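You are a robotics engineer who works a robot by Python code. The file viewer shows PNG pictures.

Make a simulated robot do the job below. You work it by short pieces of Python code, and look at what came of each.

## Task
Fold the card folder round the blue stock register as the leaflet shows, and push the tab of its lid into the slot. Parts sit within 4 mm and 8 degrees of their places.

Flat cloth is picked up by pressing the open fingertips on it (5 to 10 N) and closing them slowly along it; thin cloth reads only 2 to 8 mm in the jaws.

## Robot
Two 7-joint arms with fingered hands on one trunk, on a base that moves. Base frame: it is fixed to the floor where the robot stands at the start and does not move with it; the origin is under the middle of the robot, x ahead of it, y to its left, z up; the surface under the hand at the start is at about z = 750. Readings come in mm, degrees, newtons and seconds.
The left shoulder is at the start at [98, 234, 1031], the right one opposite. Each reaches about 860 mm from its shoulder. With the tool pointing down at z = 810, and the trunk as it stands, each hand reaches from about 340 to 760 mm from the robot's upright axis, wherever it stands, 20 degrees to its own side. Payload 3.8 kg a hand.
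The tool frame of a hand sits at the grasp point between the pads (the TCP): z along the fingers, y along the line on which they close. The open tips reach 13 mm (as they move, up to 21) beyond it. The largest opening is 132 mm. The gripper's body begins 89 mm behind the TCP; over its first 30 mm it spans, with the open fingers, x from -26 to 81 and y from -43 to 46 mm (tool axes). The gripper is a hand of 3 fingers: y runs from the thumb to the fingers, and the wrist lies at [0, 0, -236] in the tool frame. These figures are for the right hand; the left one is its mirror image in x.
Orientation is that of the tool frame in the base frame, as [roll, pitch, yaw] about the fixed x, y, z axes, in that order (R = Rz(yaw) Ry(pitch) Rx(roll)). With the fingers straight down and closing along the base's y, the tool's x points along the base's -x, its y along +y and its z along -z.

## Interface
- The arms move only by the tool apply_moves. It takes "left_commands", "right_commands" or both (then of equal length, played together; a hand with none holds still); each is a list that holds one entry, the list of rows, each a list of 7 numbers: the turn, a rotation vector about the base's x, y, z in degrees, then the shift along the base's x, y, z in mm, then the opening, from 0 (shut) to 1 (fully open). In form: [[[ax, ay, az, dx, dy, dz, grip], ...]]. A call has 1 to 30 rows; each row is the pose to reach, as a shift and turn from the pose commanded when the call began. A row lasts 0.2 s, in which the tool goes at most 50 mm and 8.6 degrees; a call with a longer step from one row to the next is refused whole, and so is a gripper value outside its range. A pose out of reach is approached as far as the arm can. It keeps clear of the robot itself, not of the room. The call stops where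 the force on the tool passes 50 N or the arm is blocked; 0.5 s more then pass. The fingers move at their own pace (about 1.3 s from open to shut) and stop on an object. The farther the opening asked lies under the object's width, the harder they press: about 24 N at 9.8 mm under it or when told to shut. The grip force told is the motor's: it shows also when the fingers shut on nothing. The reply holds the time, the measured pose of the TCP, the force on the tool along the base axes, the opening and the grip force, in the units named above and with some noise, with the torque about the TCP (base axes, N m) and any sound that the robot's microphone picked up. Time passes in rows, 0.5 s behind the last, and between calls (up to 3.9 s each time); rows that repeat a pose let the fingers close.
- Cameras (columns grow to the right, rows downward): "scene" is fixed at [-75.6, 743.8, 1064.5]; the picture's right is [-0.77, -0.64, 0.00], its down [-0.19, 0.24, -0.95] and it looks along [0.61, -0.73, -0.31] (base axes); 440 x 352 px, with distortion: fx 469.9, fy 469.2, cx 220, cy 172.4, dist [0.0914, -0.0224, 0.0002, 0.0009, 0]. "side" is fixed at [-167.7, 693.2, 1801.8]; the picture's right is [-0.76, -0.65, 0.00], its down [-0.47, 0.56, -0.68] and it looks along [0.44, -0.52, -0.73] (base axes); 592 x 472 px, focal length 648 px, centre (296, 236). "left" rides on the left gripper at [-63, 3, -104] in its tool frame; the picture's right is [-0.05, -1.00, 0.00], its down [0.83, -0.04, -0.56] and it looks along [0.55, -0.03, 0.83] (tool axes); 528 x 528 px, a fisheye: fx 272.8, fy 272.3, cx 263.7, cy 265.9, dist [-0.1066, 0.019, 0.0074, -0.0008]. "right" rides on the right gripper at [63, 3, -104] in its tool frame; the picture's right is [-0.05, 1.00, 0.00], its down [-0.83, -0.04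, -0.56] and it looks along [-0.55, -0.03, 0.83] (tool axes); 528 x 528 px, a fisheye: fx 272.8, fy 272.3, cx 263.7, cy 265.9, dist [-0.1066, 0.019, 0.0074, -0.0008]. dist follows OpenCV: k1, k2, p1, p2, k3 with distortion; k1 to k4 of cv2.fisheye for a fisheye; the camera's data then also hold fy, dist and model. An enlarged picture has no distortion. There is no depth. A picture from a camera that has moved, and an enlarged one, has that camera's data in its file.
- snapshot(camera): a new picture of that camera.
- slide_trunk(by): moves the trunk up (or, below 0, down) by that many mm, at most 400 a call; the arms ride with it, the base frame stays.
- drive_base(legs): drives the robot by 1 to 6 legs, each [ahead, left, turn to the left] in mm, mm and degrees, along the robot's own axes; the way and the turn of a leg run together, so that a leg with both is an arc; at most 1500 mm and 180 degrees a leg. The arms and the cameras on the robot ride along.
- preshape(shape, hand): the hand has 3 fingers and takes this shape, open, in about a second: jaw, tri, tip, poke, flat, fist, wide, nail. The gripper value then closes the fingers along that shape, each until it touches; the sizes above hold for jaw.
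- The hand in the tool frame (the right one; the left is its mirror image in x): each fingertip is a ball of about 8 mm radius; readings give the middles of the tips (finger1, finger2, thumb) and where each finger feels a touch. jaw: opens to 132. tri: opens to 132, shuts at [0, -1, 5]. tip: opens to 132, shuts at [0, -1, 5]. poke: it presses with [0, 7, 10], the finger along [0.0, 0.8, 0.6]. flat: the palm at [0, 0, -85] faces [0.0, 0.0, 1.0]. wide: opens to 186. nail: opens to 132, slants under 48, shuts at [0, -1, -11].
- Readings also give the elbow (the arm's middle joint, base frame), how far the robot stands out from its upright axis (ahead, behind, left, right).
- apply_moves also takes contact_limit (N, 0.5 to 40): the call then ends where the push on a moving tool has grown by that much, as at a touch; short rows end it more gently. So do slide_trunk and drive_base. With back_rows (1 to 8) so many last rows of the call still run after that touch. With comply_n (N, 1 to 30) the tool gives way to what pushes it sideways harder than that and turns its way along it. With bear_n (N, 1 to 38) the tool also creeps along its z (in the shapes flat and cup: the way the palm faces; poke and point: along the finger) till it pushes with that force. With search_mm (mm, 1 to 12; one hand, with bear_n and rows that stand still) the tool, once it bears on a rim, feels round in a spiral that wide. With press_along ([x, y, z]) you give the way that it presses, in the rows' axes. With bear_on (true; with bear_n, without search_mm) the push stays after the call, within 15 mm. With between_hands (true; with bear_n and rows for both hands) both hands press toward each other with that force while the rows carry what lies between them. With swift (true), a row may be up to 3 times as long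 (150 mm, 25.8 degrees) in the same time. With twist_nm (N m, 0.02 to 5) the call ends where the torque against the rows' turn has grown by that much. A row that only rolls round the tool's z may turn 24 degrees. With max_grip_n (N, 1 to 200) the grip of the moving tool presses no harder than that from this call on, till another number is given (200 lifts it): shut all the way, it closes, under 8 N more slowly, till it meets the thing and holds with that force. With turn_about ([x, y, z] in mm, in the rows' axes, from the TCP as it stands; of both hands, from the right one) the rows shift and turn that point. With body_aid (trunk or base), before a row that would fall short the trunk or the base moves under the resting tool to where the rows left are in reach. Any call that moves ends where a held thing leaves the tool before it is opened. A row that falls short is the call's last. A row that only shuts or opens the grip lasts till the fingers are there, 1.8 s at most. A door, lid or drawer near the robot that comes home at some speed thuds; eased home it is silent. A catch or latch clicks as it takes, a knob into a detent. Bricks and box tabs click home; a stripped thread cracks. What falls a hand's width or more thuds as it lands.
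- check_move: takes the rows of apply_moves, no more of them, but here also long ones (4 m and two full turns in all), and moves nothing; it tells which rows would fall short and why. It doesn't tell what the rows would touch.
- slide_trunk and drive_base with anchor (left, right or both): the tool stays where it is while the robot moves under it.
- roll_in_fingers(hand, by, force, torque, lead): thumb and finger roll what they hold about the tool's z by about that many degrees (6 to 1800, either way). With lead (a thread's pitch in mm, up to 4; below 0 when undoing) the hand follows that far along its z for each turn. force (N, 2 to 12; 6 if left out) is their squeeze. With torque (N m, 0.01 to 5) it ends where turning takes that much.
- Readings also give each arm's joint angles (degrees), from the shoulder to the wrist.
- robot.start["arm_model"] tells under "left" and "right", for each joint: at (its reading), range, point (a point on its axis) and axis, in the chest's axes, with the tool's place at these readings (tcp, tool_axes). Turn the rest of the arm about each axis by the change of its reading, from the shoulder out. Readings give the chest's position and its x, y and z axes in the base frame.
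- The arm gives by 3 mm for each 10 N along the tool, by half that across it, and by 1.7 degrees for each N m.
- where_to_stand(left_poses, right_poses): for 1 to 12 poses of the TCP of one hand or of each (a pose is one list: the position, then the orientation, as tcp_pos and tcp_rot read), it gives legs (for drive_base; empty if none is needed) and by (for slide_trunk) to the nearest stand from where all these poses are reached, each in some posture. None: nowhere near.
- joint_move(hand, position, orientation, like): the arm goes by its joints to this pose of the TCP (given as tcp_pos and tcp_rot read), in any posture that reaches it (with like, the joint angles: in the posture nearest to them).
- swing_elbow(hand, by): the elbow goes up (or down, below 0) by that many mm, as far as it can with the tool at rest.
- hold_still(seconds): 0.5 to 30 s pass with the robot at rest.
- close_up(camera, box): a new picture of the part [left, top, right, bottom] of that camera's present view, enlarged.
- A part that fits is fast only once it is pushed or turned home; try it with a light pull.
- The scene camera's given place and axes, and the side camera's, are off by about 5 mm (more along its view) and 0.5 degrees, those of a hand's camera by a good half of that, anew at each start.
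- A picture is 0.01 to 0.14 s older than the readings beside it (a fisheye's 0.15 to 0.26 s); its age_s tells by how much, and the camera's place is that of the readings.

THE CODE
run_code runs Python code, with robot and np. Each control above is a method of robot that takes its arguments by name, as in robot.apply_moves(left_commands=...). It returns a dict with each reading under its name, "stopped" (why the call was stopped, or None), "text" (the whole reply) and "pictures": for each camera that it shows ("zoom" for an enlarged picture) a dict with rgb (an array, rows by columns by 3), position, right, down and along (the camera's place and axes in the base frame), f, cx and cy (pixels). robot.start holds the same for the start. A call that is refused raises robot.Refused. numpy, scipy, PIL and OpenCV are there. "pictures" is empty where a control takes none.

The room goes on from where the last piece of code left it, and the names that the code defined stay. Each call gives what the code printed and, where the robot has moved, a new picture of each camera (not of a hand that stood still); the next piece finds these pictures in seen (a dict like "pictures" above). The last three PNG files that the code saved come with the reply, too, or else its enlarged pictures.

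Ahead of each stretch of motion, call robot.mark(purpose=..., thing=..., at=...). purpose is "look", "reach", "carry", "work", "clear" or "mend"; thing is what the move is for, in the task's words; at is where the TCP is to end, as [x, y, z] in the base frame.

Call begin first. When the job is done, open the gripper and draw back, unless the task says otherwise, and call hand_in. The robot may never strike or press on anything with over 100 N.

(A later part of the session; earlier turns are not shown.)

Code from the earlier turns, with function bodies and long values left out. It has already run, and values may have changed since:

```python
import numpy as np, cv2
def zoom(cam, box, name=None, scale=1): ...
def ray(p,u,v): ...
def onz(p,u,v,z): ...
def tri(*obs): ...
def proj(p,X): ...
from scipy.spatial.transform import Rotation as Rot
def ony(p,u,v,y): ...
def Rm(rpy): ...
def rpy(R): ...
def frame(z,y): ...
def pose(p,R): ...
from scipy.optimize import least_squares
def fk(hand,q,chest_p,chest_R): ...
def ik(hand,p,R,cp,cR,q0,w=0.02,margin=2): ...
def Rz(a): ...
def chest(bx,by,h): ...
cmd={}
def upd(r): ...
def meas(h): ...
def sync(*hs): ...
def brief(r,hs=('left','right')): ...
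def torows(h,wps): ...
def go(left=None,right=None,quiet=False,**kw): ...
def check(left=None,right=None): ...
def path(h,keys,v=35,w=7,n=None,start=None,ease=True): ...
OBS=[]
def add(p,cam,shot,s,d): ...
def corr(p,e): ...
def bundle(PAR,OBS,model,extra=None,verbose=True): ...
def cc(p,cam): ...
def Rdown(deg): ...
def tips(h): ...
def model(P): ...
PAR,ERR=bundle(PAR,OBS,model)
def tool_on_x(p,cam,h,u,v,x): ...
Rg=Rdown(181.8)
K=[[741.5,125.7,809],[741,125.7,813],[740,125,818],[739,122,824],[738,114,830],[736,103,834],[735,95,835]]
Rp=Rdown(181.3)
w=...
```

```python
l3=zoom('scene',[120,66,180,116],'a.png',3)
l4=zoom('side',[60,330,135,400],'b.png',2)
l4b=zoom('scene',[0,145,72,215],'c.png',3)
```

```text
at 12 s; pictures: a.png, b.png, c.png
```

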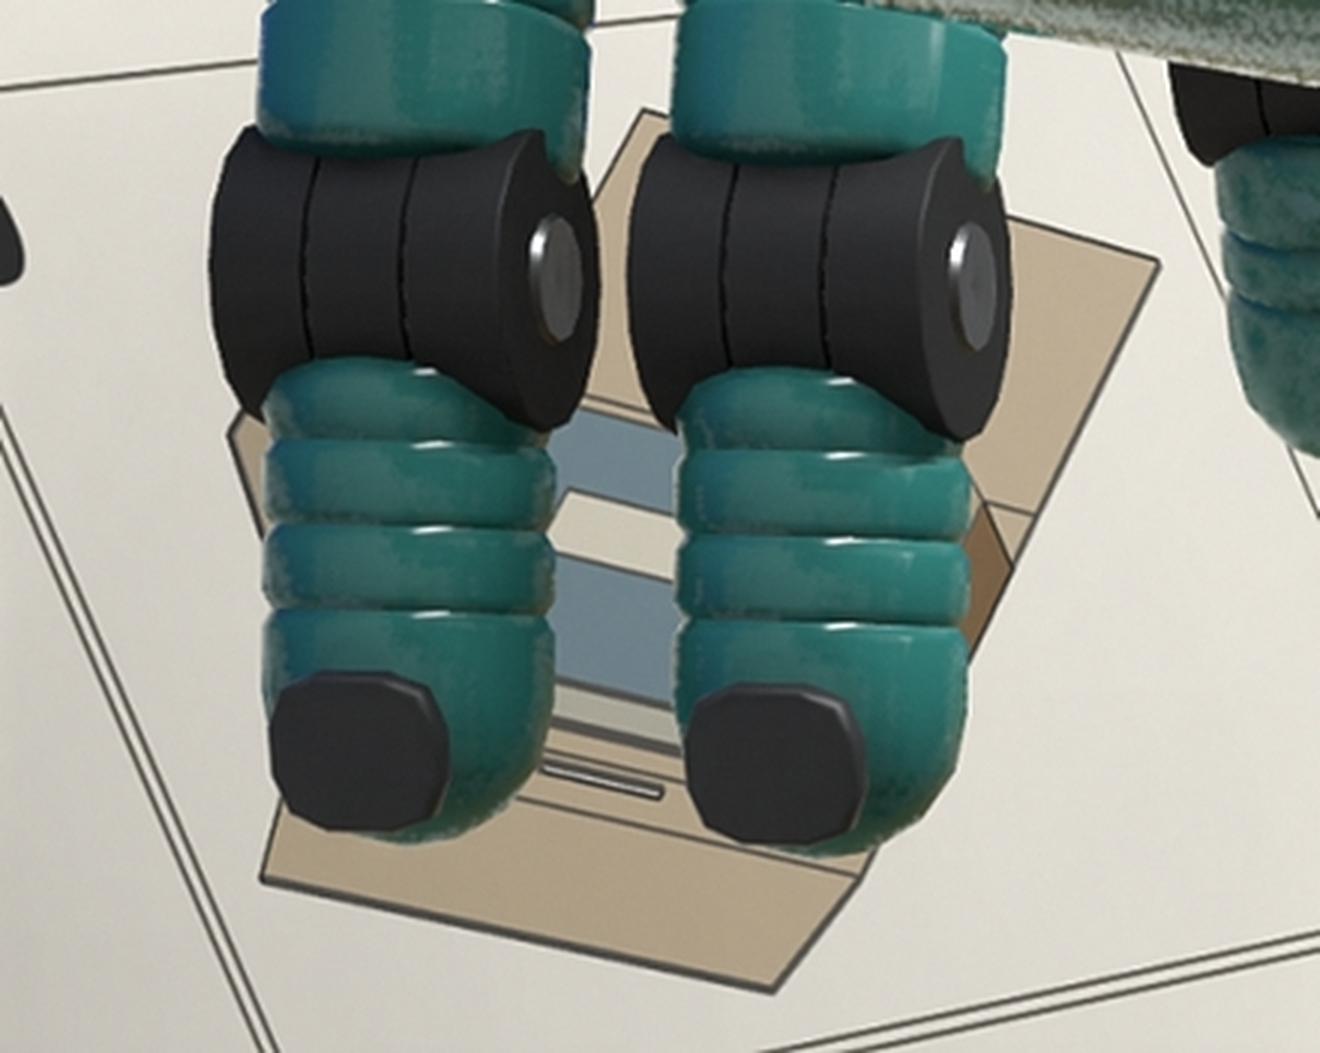

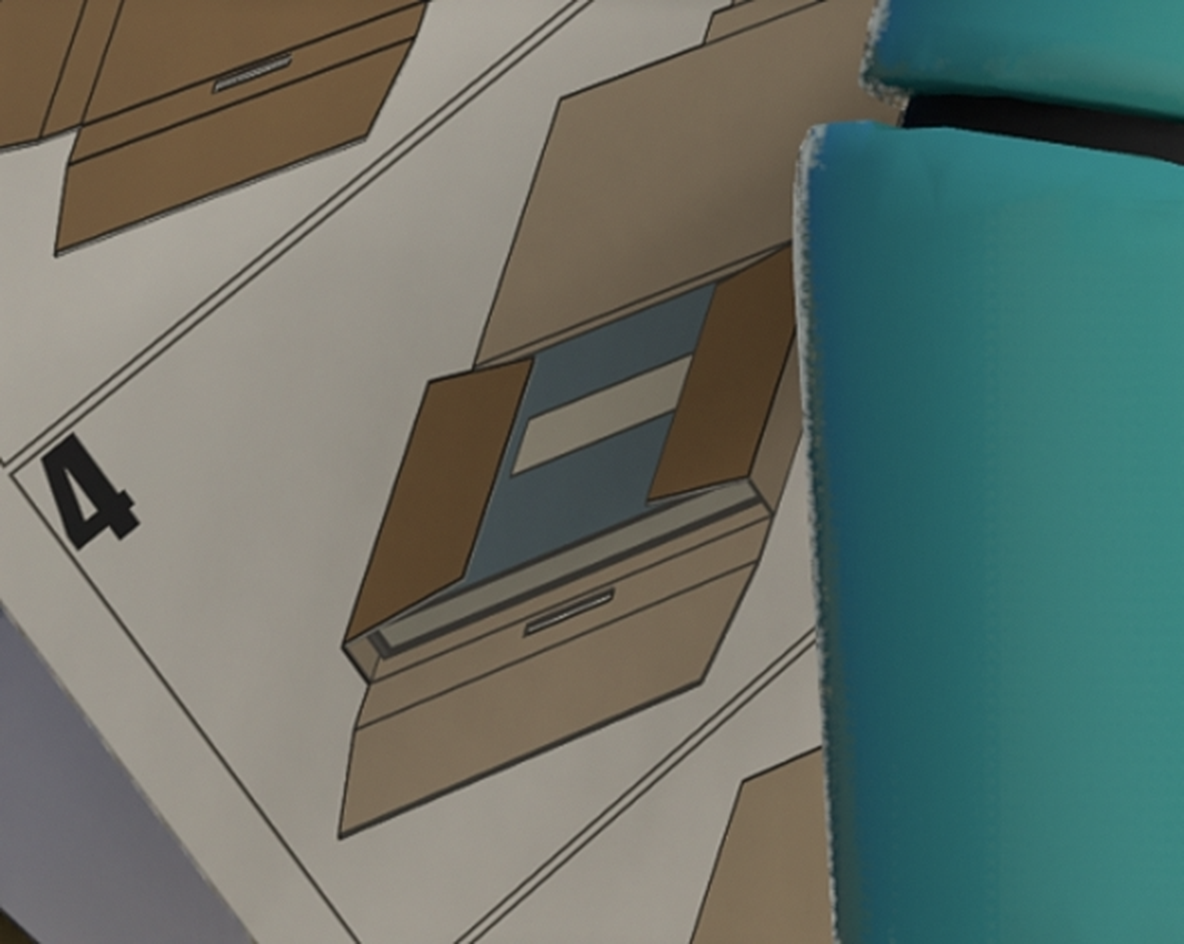

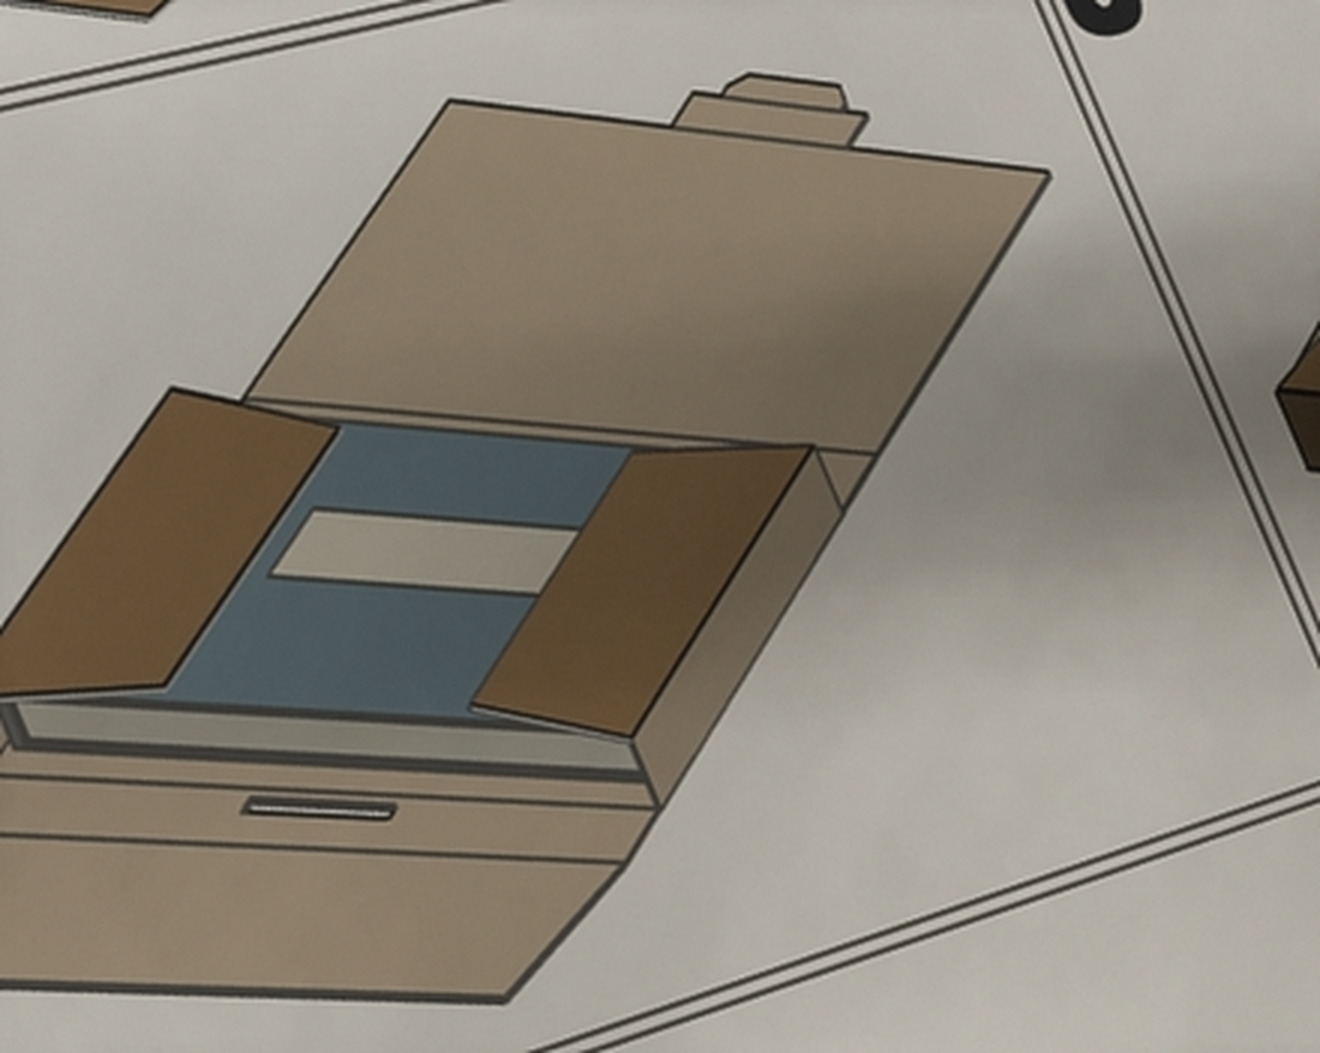

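```python
P=PAR; a,b=P['a'],P['b']; d=a+P['dw']+P['dl']
src=np.array([(449,100),(1051,174),(877,454),(843,510),(659,807),(626,862),(506,999),(243,401),(672,127),(850,148)],float)
dst=np.array([(d,b),(d,-b),(a+P['dw'],-b),(a,-b),(-a,-b),(-a-P['fw'],-b),(-a-P['fw']-P['ff'],-P['fe']),(a+P['dw'],b),(d,P['tw']),(d,-P['tw'])])
H,_=cv2.findHomography(src,dst); f=lambda q: cv2.perspectiveTransform(np.array([q],float),H)[0]
print(f(src)-dst); print('book bottom edge',f([(15,749),(320,763),(640,780)]), 'crease',f([(0,775),(320,790)]))
src=np.array([(561,99),(474,370),(369,684),(356,729),(340,837),(702,683),(757,561),(773,513),(704,44)],float)
dst=np.array([(d,b),(a+P['dw'],b),(-a,b),(-a-P['fw'],b),(-a-P['fw']-P['ff'],P['fe']),(-a-P['fw']-P['ff'],-P['fe']),(-a-P['fw'],-b),(-a,-b),(d,P['tw'])])
H,_=cv2.findHomography(src,dst)
print(f(src)-dst); print('book bottom edge',f([(385,657),(570,579),(758,500)]))
# book in the hand
h1=zoom('right',[60,0,440,400],'a.png',2)
```

```text
[[-0.2  0.2]
 [-0.3 -0.4]
 [-0.5  0.2]
 [ 0.1 -0. ]
 [-0.3  0.3]
 [ 1.7  0. ]
 [-1.1 -0.1]
 [ 0.1 -0.6]
 [ 0.   0.7]
 [ 0.5 -0.4]]
book bottom edge [[-64.  106.4]
 [-65.3  10.9]
 [-68.1 -98.2]] crease [[-76.8 105.6]
 [-78.8   5.3]]
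[[ 1.3  0.6]
 [-2.3 -0.5]
 [-0.2  0.8]
 [ 2.7 -0.3]
 [-1.1 -0.2]
 [-1.5 -1.1]
 [ 1.4  0.9]
 [ 0.3  0.5]
 [-0.5 -0.6]]
book bottom edge [[-67.3 107.1]
 [-67.2   6.2]
 [-67.3 -98. ]]
at 12 s; pictures: a.png
```

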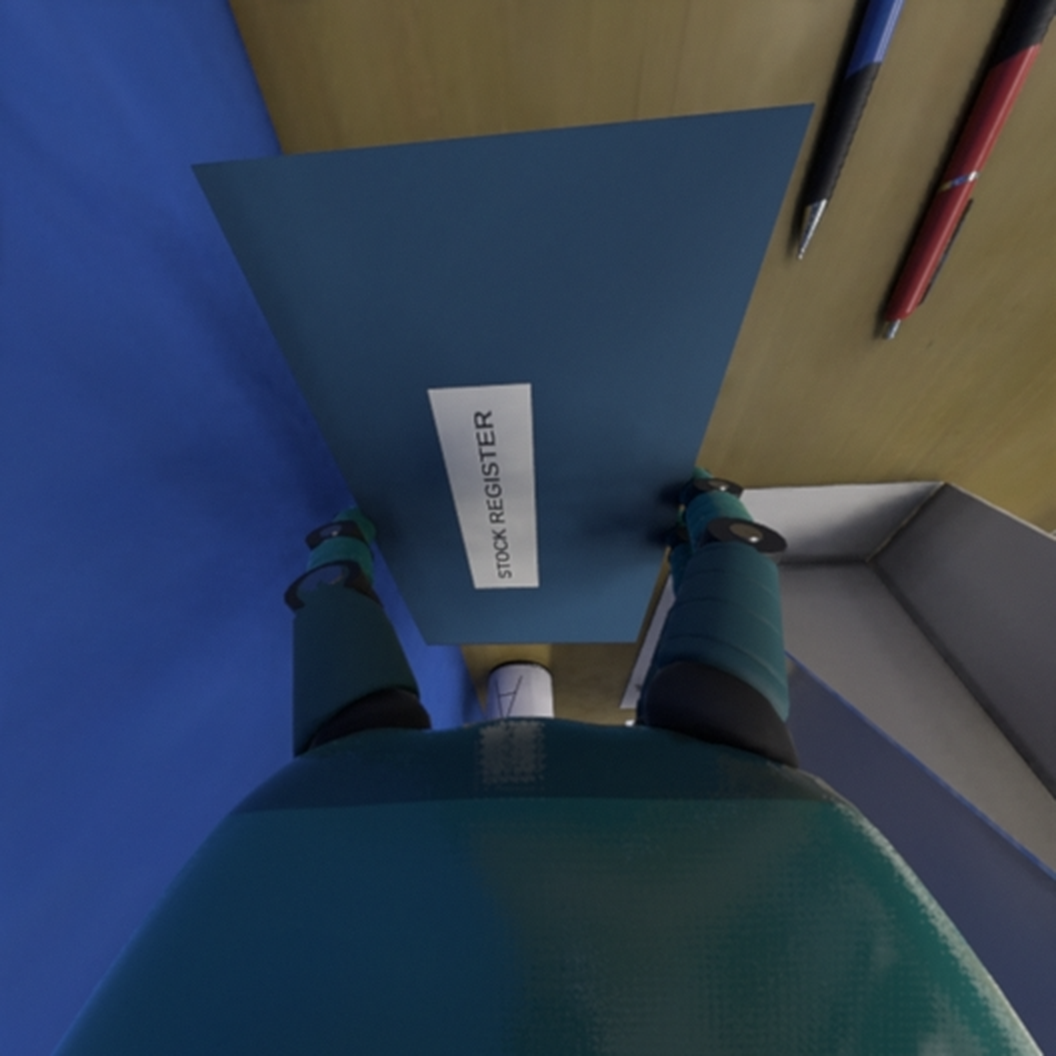

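```python
def book_pts():
    P=PAR; d={}
    for t,m in ((-1,'f'),(1,'b')):
        for s,n in ((1,'l'),(-1,'r')):
            d['K_'+m+n]=np.array([t*P['ka'],s*P['kb'],0]); d['Lb_'+m+n]=np.array([P['lx']+t*P['la'],P['ly']+s*P['lb'],0.2])
    return d
def pnp(obs,x0,pts):
    def f(x):
        R=Rot.from_rotvec(np.radians(x[3:])).as_matrix()
        return np.concatenate([proj(p,x[:3]+R@pts[k])-np.array(uv) for p,k,uv in obs])
    s=least_squares(f,x0); return s.x,np.sqrt(np.mean(s.fun**2))
Hc=cc(h1,'right')
ob=[(Hc,k,np.array(uv)/2) for k,uv in dict(K_br=(191,165),K_fr=(815,103),K_fl=(635,641),K_bl=(424,643),Lb_br=(428,390),Lb_fr=(530,383),Lb_fl=(538,586),Lb_bl=(473,588)).items()]
xk,e=pnp(ob,np.array([738,95,840,0,0,1.8]),book_pts()); print(xk,e, 'cmd',cmd['right'][0])
Rk=Rot.from_rotvec(np.radians(xk[3:])).as_matrix()
pc_,Rc_=cmd['right']
BK_p=Rc_.T@(xk[:3]-pc_); BK_R=Rc_.T@Rk; print(BK_p)
B0=np.array([PAR['x'],PAR['y'],PAR['z']]); RB=Rz(PAR['th'])
def tcp_for_book(off,h):
    R=RB@BK_R.T; return B0+RB@[off[0],off[1],20+h]-R@BK_p, R
pp,Rp=tcp_for_book((5,0),14); print(pp,rpy(Rp))
w=path('right',[([690,-50,838],Rg,0.68),([560,-205,822],Rp,0.68),(pp+[15,15,12],Rp,0.68),(pp,Rp,0.68)],v=32)
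print(len(w)); c=check(right=w)
```

```text
[738.3  93.  840.8  -0.1   0.6   1.7] 0.5536526798171346 cmd [735.  95. 835.]
[ 2.1 -3.2 -5.8]
[ 454.3 -279.9  779.3] [-179.4    0.1  -88.7]
19
every row is in reach
right fingertips at the last pose, as now bent (base frame): [[378.0, -294.0, 773.0], [377.0, -270.0, 773.0], [538.0, -278.0, 781.0]]
at 12 s; pictures: scene, side
```

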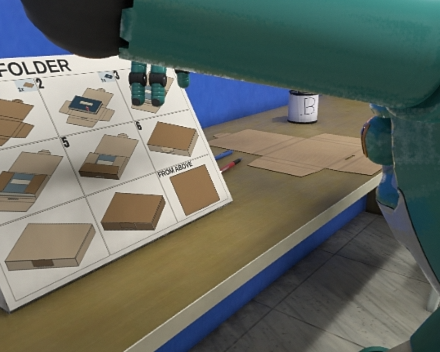

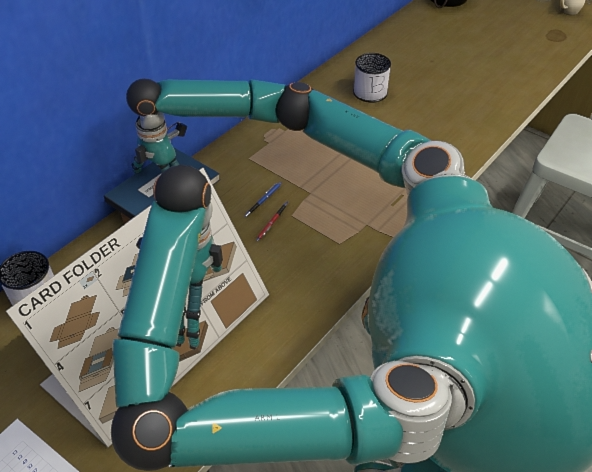

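```python
robot.mark(purpose='carry',thing='blue stock register',at=[float(v) for v in pp])
r=go(right=w)
h2=zoom('right',[60,0,440,400],'a.png',2)
h3=zoom('side',[270,120,450,260],'b.png',2)
h4=zoom('scene',[240,120,400,195],'c.png',3)
```

```text
t 16.3 stopped: None
  right [454.2, -279.7, 778.4] [-179.5, 0.2, -88.5] F [0.0, -0.1, -3.4] open 136.9 gf 23.6 tips [[13.0, 75.5, 4.5], [-11.6, 76.1, 4.0], [0.2, -84.1, -1.3]] q [74.6, 144.9, -83.4, 134.8, 107.3, -46.3, -148.3]
  | right_touch: [[12.7, 68.9, -5.9], [-10.5, 69.4, -6.2], [0.1, -79.1, -3.4]]
  | right joints allow a turn about the tool's z of: [320.0, -20.0]
at 16 s; pictures: scene, right, side, a.png, b.png, c.png
```

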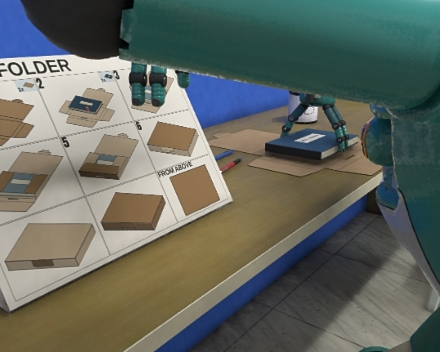

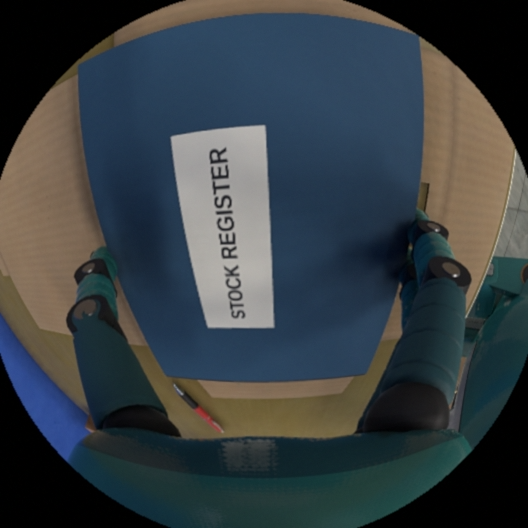

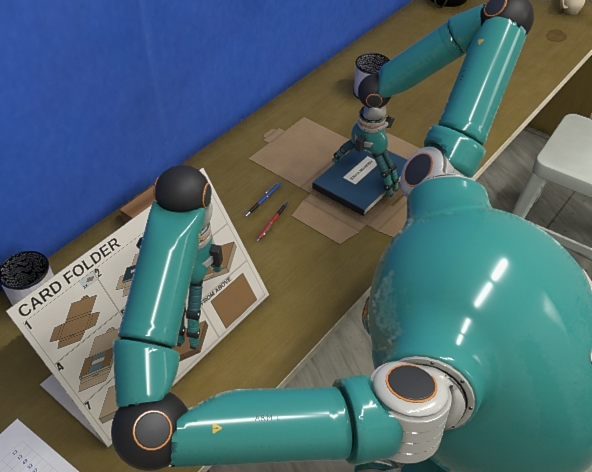

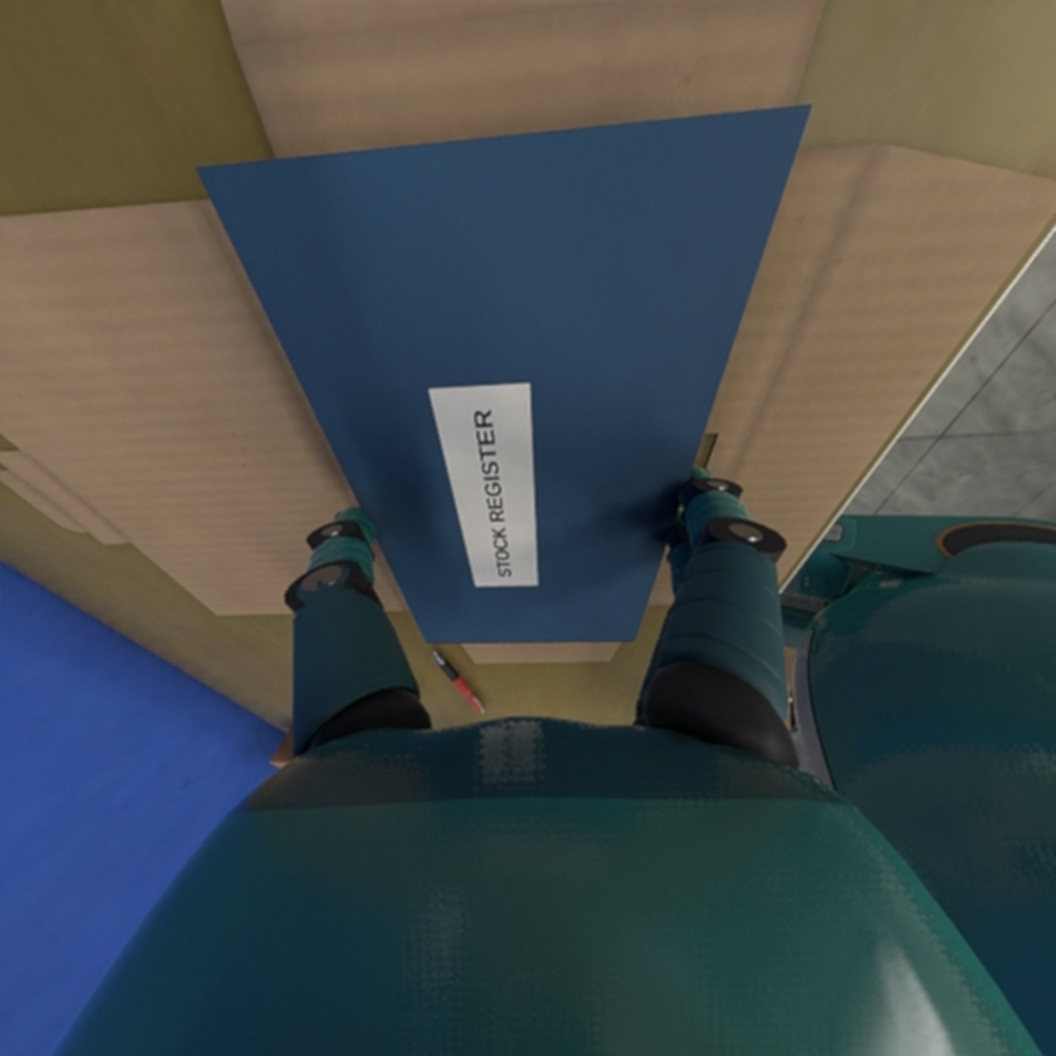

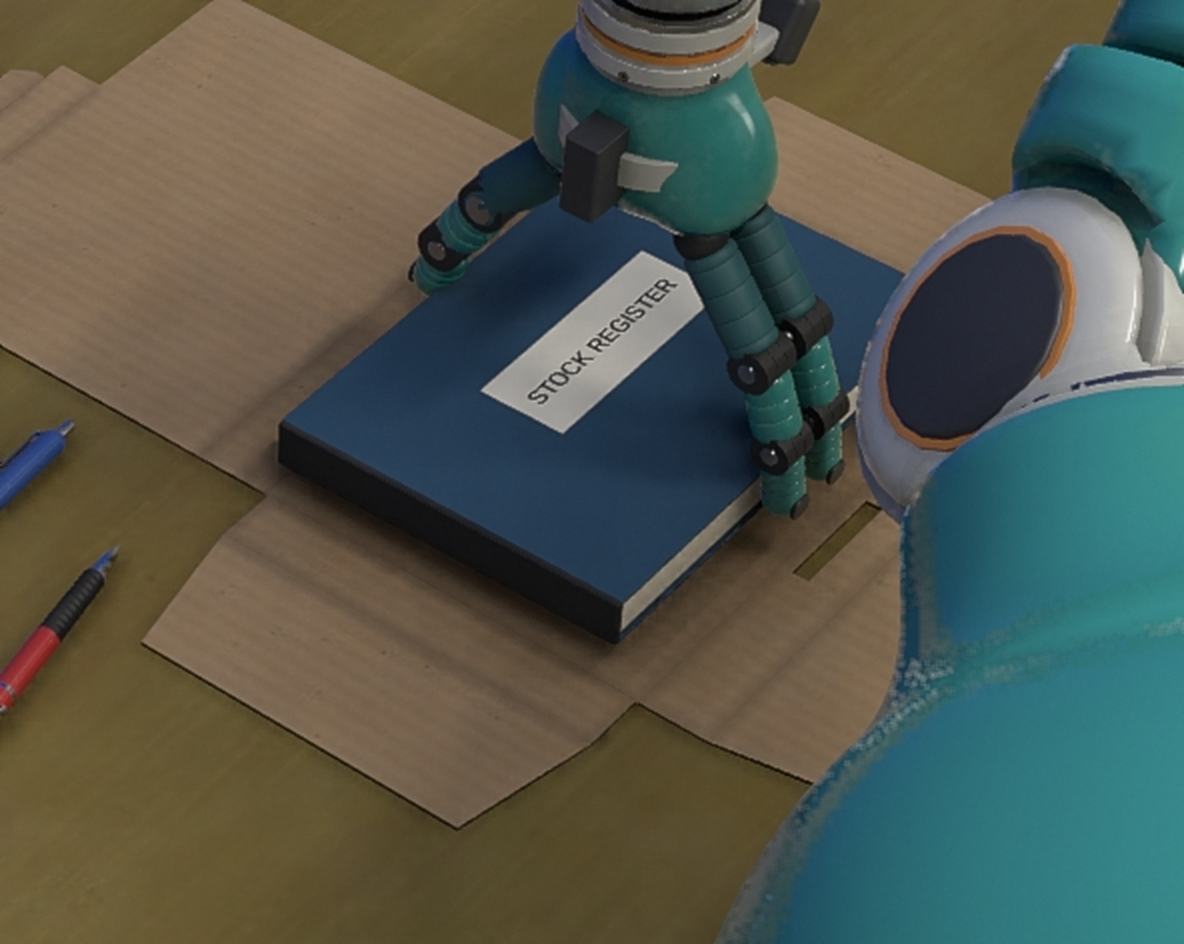

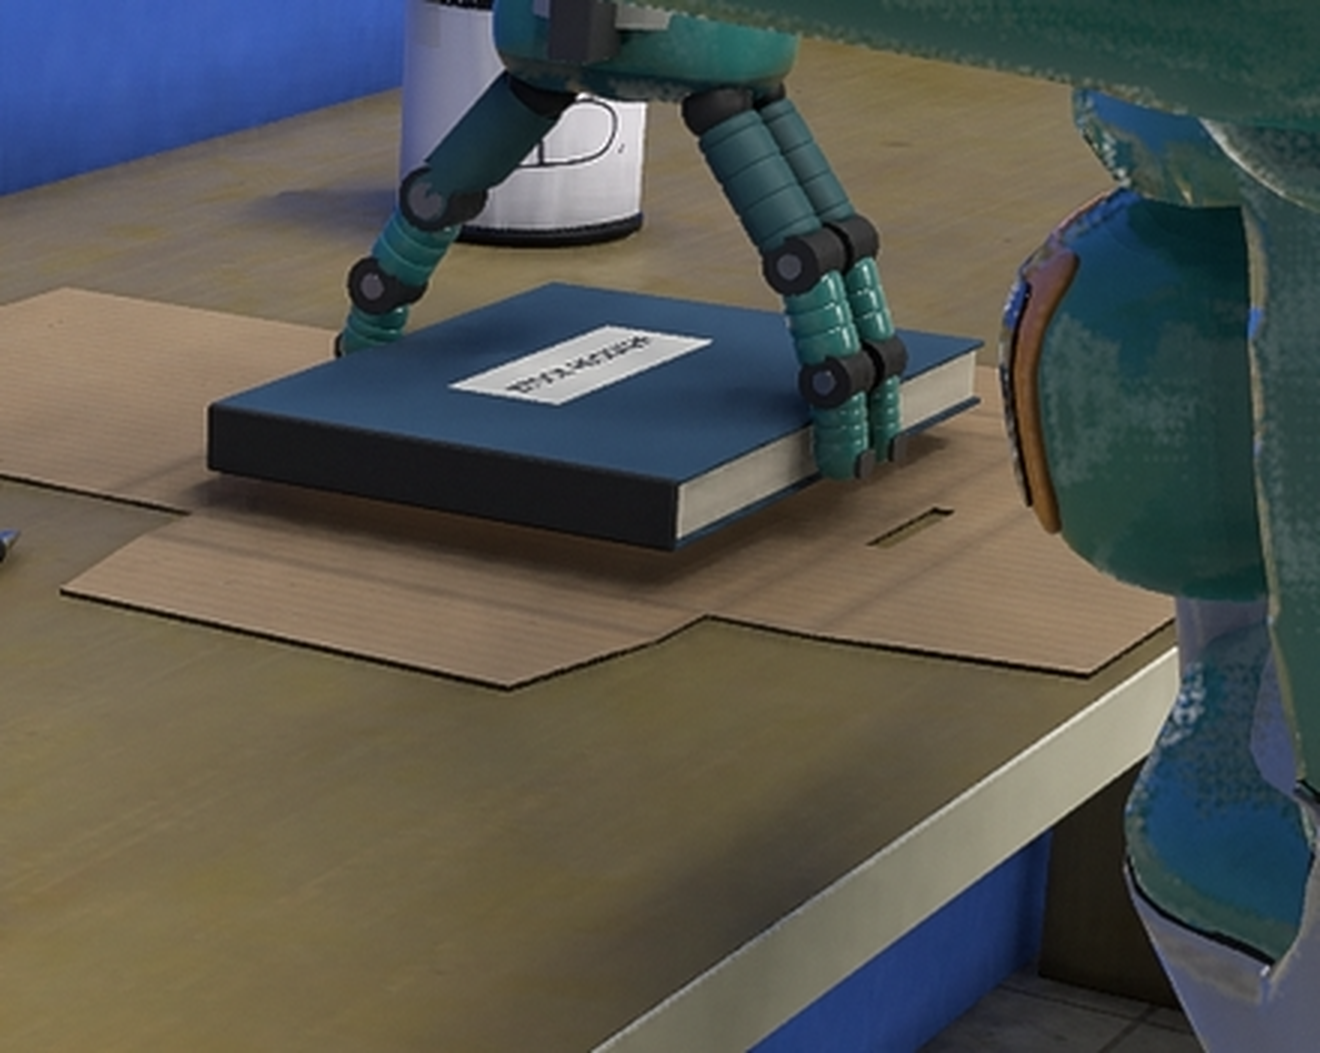

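```python
add(h2,'right','r3',2,dict(M_K_br=(197,168),M_K_fr=(811,105),M_K_fl=(634,640),M_K_bl=(426,642),M_Lb_br=(429,389),M_Lb_fr=(529,382),M_Lb_fl=(538,585),M_Lb_bl=(474,587),
    D_l=(216,614),L_b=(474,662),L_f=(612,660),so_r=(718,434),Fc_r=(882,143),Rc_b=(233,42)))
add(h3,'side','s',2,dict(M_K_bl=(281,422),M_K_fl=(622,604),M_Lb_bl=(481,391),M_Lb_fl=(563,433),M_Lb_br=(642,251),b_fl=(637,703),b_bl=(265,493),L_f=(458,827),L_b=(142,643)))
add(h4,'scene','c',3,dict(M_K_bl=(209,404),M_K_fl=(678,483),M_K_fr=(984,340),M_K_br=(553,282),M_B_bl=(209,468),M_B_fl=(675,550),M_B_fr=(980,403),M_Lb_bl=(449,386),M_Lb_fl=(559,405),M_Lb_fr=(712,341),M_Lb_br=(610,325)))
PAR.update(mx=457,my=-282,mz=785,mrx=0,mry=0,mrz=1.3)
model2=model
def model(P):
    W=model2(P); R=Rot.from_rotvec(np.radians([P['mrx'],P['mry'],P['mrz']])).as_matrix(); o=np.array([P['mx'],P['my'],P['mz']])
    for t,m in ((-1,'f'),(1,'b')):
        for s,n in ((1,'l'),(-1,'r')):
            W['M_K_'+m+n]=o+R@[t*P['ka'],s*P['kb'],0]; W['M_B_'+m+n]=o+R@[t*P['ka'],s*P['kb'],-P['kh']]
            W['M_Lb_'+m+n]=o+R@[P['lx']+t*P['la'],P['ly']+s*P['lb'],0.2]
    return W
PAR,ERR=bundle(PAR,OBS,model)
B0=np.array([PAR['x'],PAR['y'],PAR['z']]); RB=Rz(PAR['th'])
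print('book in blank frame',RB.T@(np.array([PAR['mx'],PAR['my'],PAR['mz']])-B0))
```

```text
{'x': (452.1, 0.5), 'y': (-281.7, 0.5), 'th': (1.3, 0.1), 'z': (751.6, 0.7), 'a': (81.4, 0.2), 'b': (110.8, 0.2), 'sw': (27.2, 0.3), 'sf': (58.6, 0.4), 'se': (68.5, 0.2), 'fw': (31.1, 0.4), 'ff': (68.2, 0.4), 'fe': (98.5, 0.4), 'dw': (32.7, 1.2), 'dl': (166.6, 1.2), 'de': (110.7, 0.4), 't1': (20.0, 0.3), 'tw': (32.2, 0.2), 'g1': (14.1, 0.4), 'gw': (22.0, 0.2), 'ge': (17.1, 0.2), 's0': (6.0, 0.3), 's1': (12.9, 0.4), 'sl': (23.9, 0.2), 'kx': (749.1, 0.4), 'ky': (125.7, 0.4), 'kth': (1.8, 0.1), 'kz': (814.0, 0.6), 'ka': (73.8, 0.2), 'kb': (104.4, 0.2), 'kh': (19.2, 0.4), 'lx': (10.5, 0.2), 'la': (18.0, 0.2), 'lb': (50.1, 0.2), 'ly': (-3.5, 0.2), 'mx': (459.3, 0.5), 'my': (-281.6, 0.6), 'mz': (783.3, 0.7), 'mrx': (0.2, 0.1), 'mry': (0.3, 0.2), 'mrz': (1.5, 0.1)}
right [-0.39, 1.76, -1.1, 0.08, -0.13, -0.12]
left [-2.49, 1.54, -7.32, -0.03, 0.05, -0.03]
side [-2.36, -0.22, -14.85, -0.21, -0.13, -0.18]
scene [4.51, 1.96, -9.8, -0.1, 0.14, 0.25]
rms 0.9498604890536589 [('c', 'b_br', [-3.2, 0.4]), ('r2', 'K_fr_t', [2.9, -1.8]), ('r2', 't2_f1', [0.3, -2.7]), ('r2', 't2_f2', [-7.2, 2.6]), ('s', 't2_th', [2.3, -2.5]), ('r3', 'L_f', [-3.0, 1.8])]
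book in blank frame [ 7.2 -0.1 31.7]
at 16 s; pictures: none, as the robot has not moved
```

```python
p0,R0=cmd['right']
R1=Rot.from_rotvec(np.radians([-0.2,-0.2,-0.2])).as_matrix()@R0
robot.mark(purpose='carry',thing='blue stock register',at=[float(p0[0]-1.8),float(p0[1]),float(p0[2]-13)])
K=[[-1,0,-3.5],[-1.8,0,-7],[-1.8,0,-10],[-1.8,0,-12],[-1.8,0,-13.5],[-1.8,0,-14.5],[-1.8,0,-15]]
r=go(right=[(p0+k,R1,0.68) for k in np.array(K)],contact_limit=5)
h4=zoom('scene',[255,125,375,180],'c.png',3)
h3=zoom('side',[290,140,430,240],'b.png',2)
```

```text
t 18.0 stopped: stopped in row 6 (right hand): the force on the tool changed by as much as was asked; the commanded pose now lies on the row's line, as far along as the tool got
  right [452.1, -280.3, 767.0] [-178.9, -0.2, -89.1] F [0.3, -1.1, -3.5] open 136.8 gf 24.0 tips [[13.0, 75.5, 4.5], [-11.6, 76.1, 4.0], [0.2, -84.1, -1.3]] q [73.2, 143.9, -84.5, 135.6, 104.1, -43.6, -145.4]
  | right_touch: [[11.8, 69.0, -6.0], [-10.4, 69.2, -6.1], [-0.5, -78.8, -3.3]]
  | right joints allow a turn about the tool's z of: [320.0, -20.0]
  | stopped in row 6 (right hand): the force on the tool changed by as much as was asked; the commanded pose now lies on the row's line, as far along as the tool got
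at 18 s; pictures: scene, right, side, c.png, b.png
```

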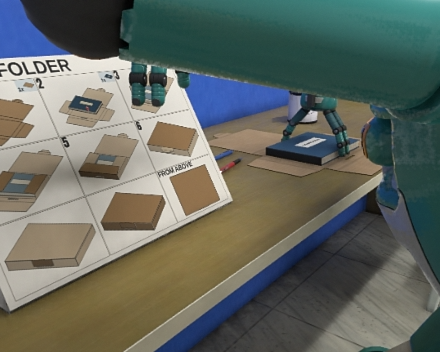

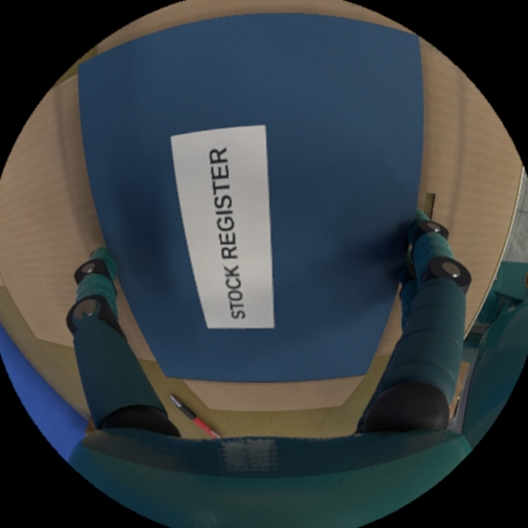

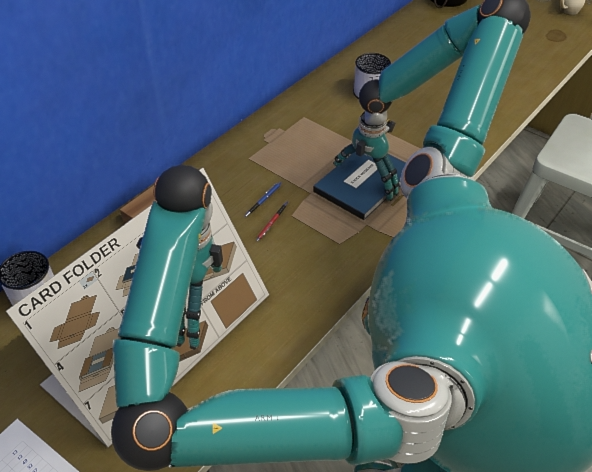

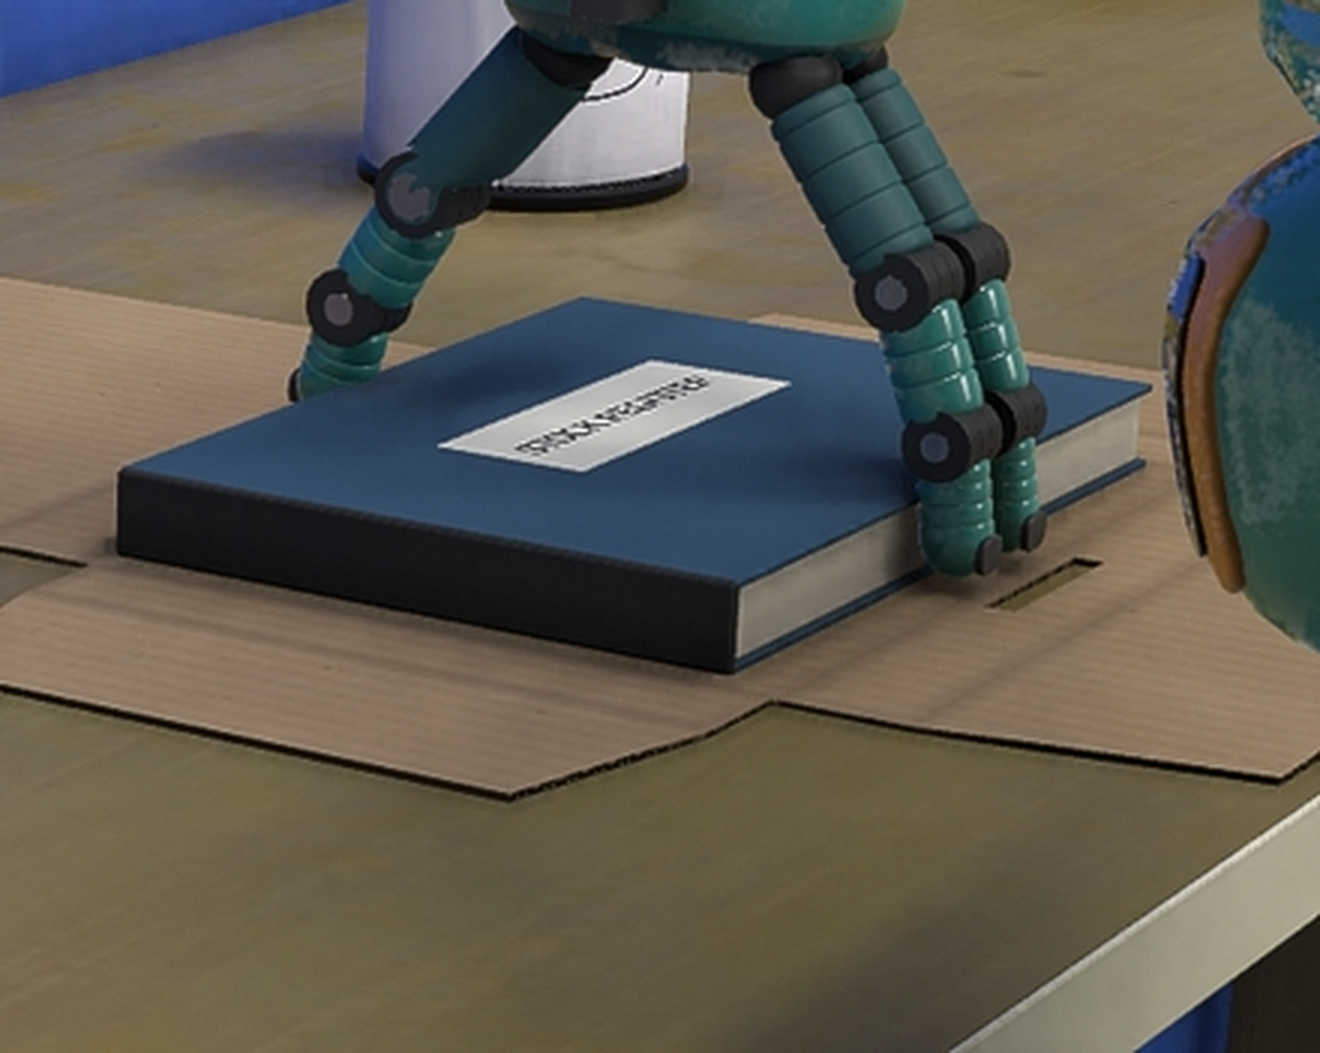

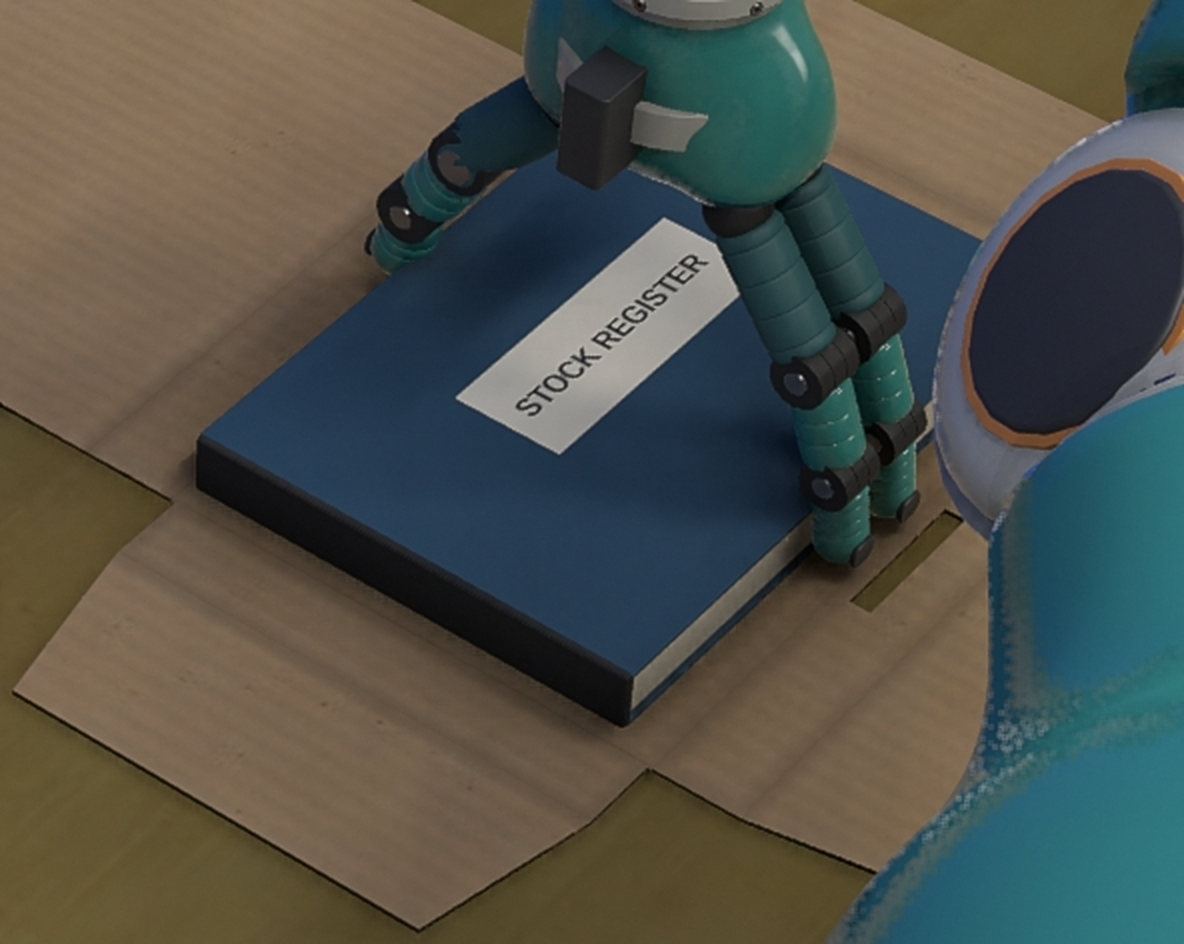

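```python
def bookfit(obs,x0=None):
    pts=book_pts()
    for k in list(pts):
        if k.startswith('K_'): pts['B_'+k[2:]]=pts[k]-[0,0,PAR['kh']]
    x,e=pnp(obs,np.array([457,-282,771,0,0,1.3]),pts); return RB.T@(x[:3]-B0),x[3:]-[0,0,PAR['th']],e
ob=[(cc(h4,'scene'),k,np.array(uv)/3) for k,uv in dict(K_bl=(120,468),K_fl=(738,583),K_fr=(1154,384),K_br=(582,297),B_bl=(117,552),B_fl=(734,673),Lb_bl=(438,446),Lb_fl=(584,471),Lb_fr=(792,383),Lb_br=(654,360)).items()]
ob+=[(cc(h3,'side'),k,np.array(uv)/2) for k,uv in dict(K_bl=(199,435),K_fl=(633,676),Lb_bl=(456,397),Lb_fl=(559,454),Lb_br=(664,218)).items()]
print(bookfit(ob))
```

```text
(array([ 4.9, -1.8, 20.1]), array([-0. ,  0. , -0.4]), np.float64(0.4031354348935959))
at 18 s; pictures: none, as the robot has not moved
```

```python
p0,R0=cmd['right']
robot.mark(purpose='carry',thing='blue stock register',at=[float(p0[0]+.3),float(p0[1]+1.3),float(p0[2]-1.8)])
R1=Rz(0.3)@R0
p1_=p0+[0.3,1.3,-1.8]
r=go(right=[(p0+[0.3,1.3,-0.5],R1,0.68),(p1_,R1,0.68)],quiet=True); print(r['right_contact_force'])
robot.mark(purpose='clear',thing='blue stock register',at=[470,-250,850])
w=[(p1_,R1,0.78),(p1_,R1,0.86),(p1_+[0,0,5],R1,0.88)]
w+=path('right',[(p1_+[2,2,35],R1,0.88),([470,-250,850],Rdown(165),0.88)],start=w[-1],v=25)
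check(right=w)
r=go(right=w)
h4=zoom('scene',[255,125,375,180],'c.png',3)
h2=zoom('right',[60,0,440,400],'a.png',2)
```

```text
[-0.6, -0.4, -0.2]
every row is in reach
right fingertips at the last pose, as now bent (base frame): [[393.0, -242.0, 846.0], [399.0, -219.0, 846.0], [552.0, -271.0, 851.0]]
t 21.7 stopped: None
  right [470.4, -250.3, 848.3] [179.7, -0.1, -104.8] F [0.2, -0.8, 0.5] open 162.4 gf 0.0 tips [[12.7, 89.7, -5.9], [-11.8, 90.6, -4.1], [0.5, -90.6, -5.6]] q [102.5, 143.8, -82.0, 133.2, 108.4, -75.3, -125.1]
  | right joints allow a turn about the tool's z of: [300.0, -50.0]
at 22 s; pictures: scene, right, side, c.png, a.png
```

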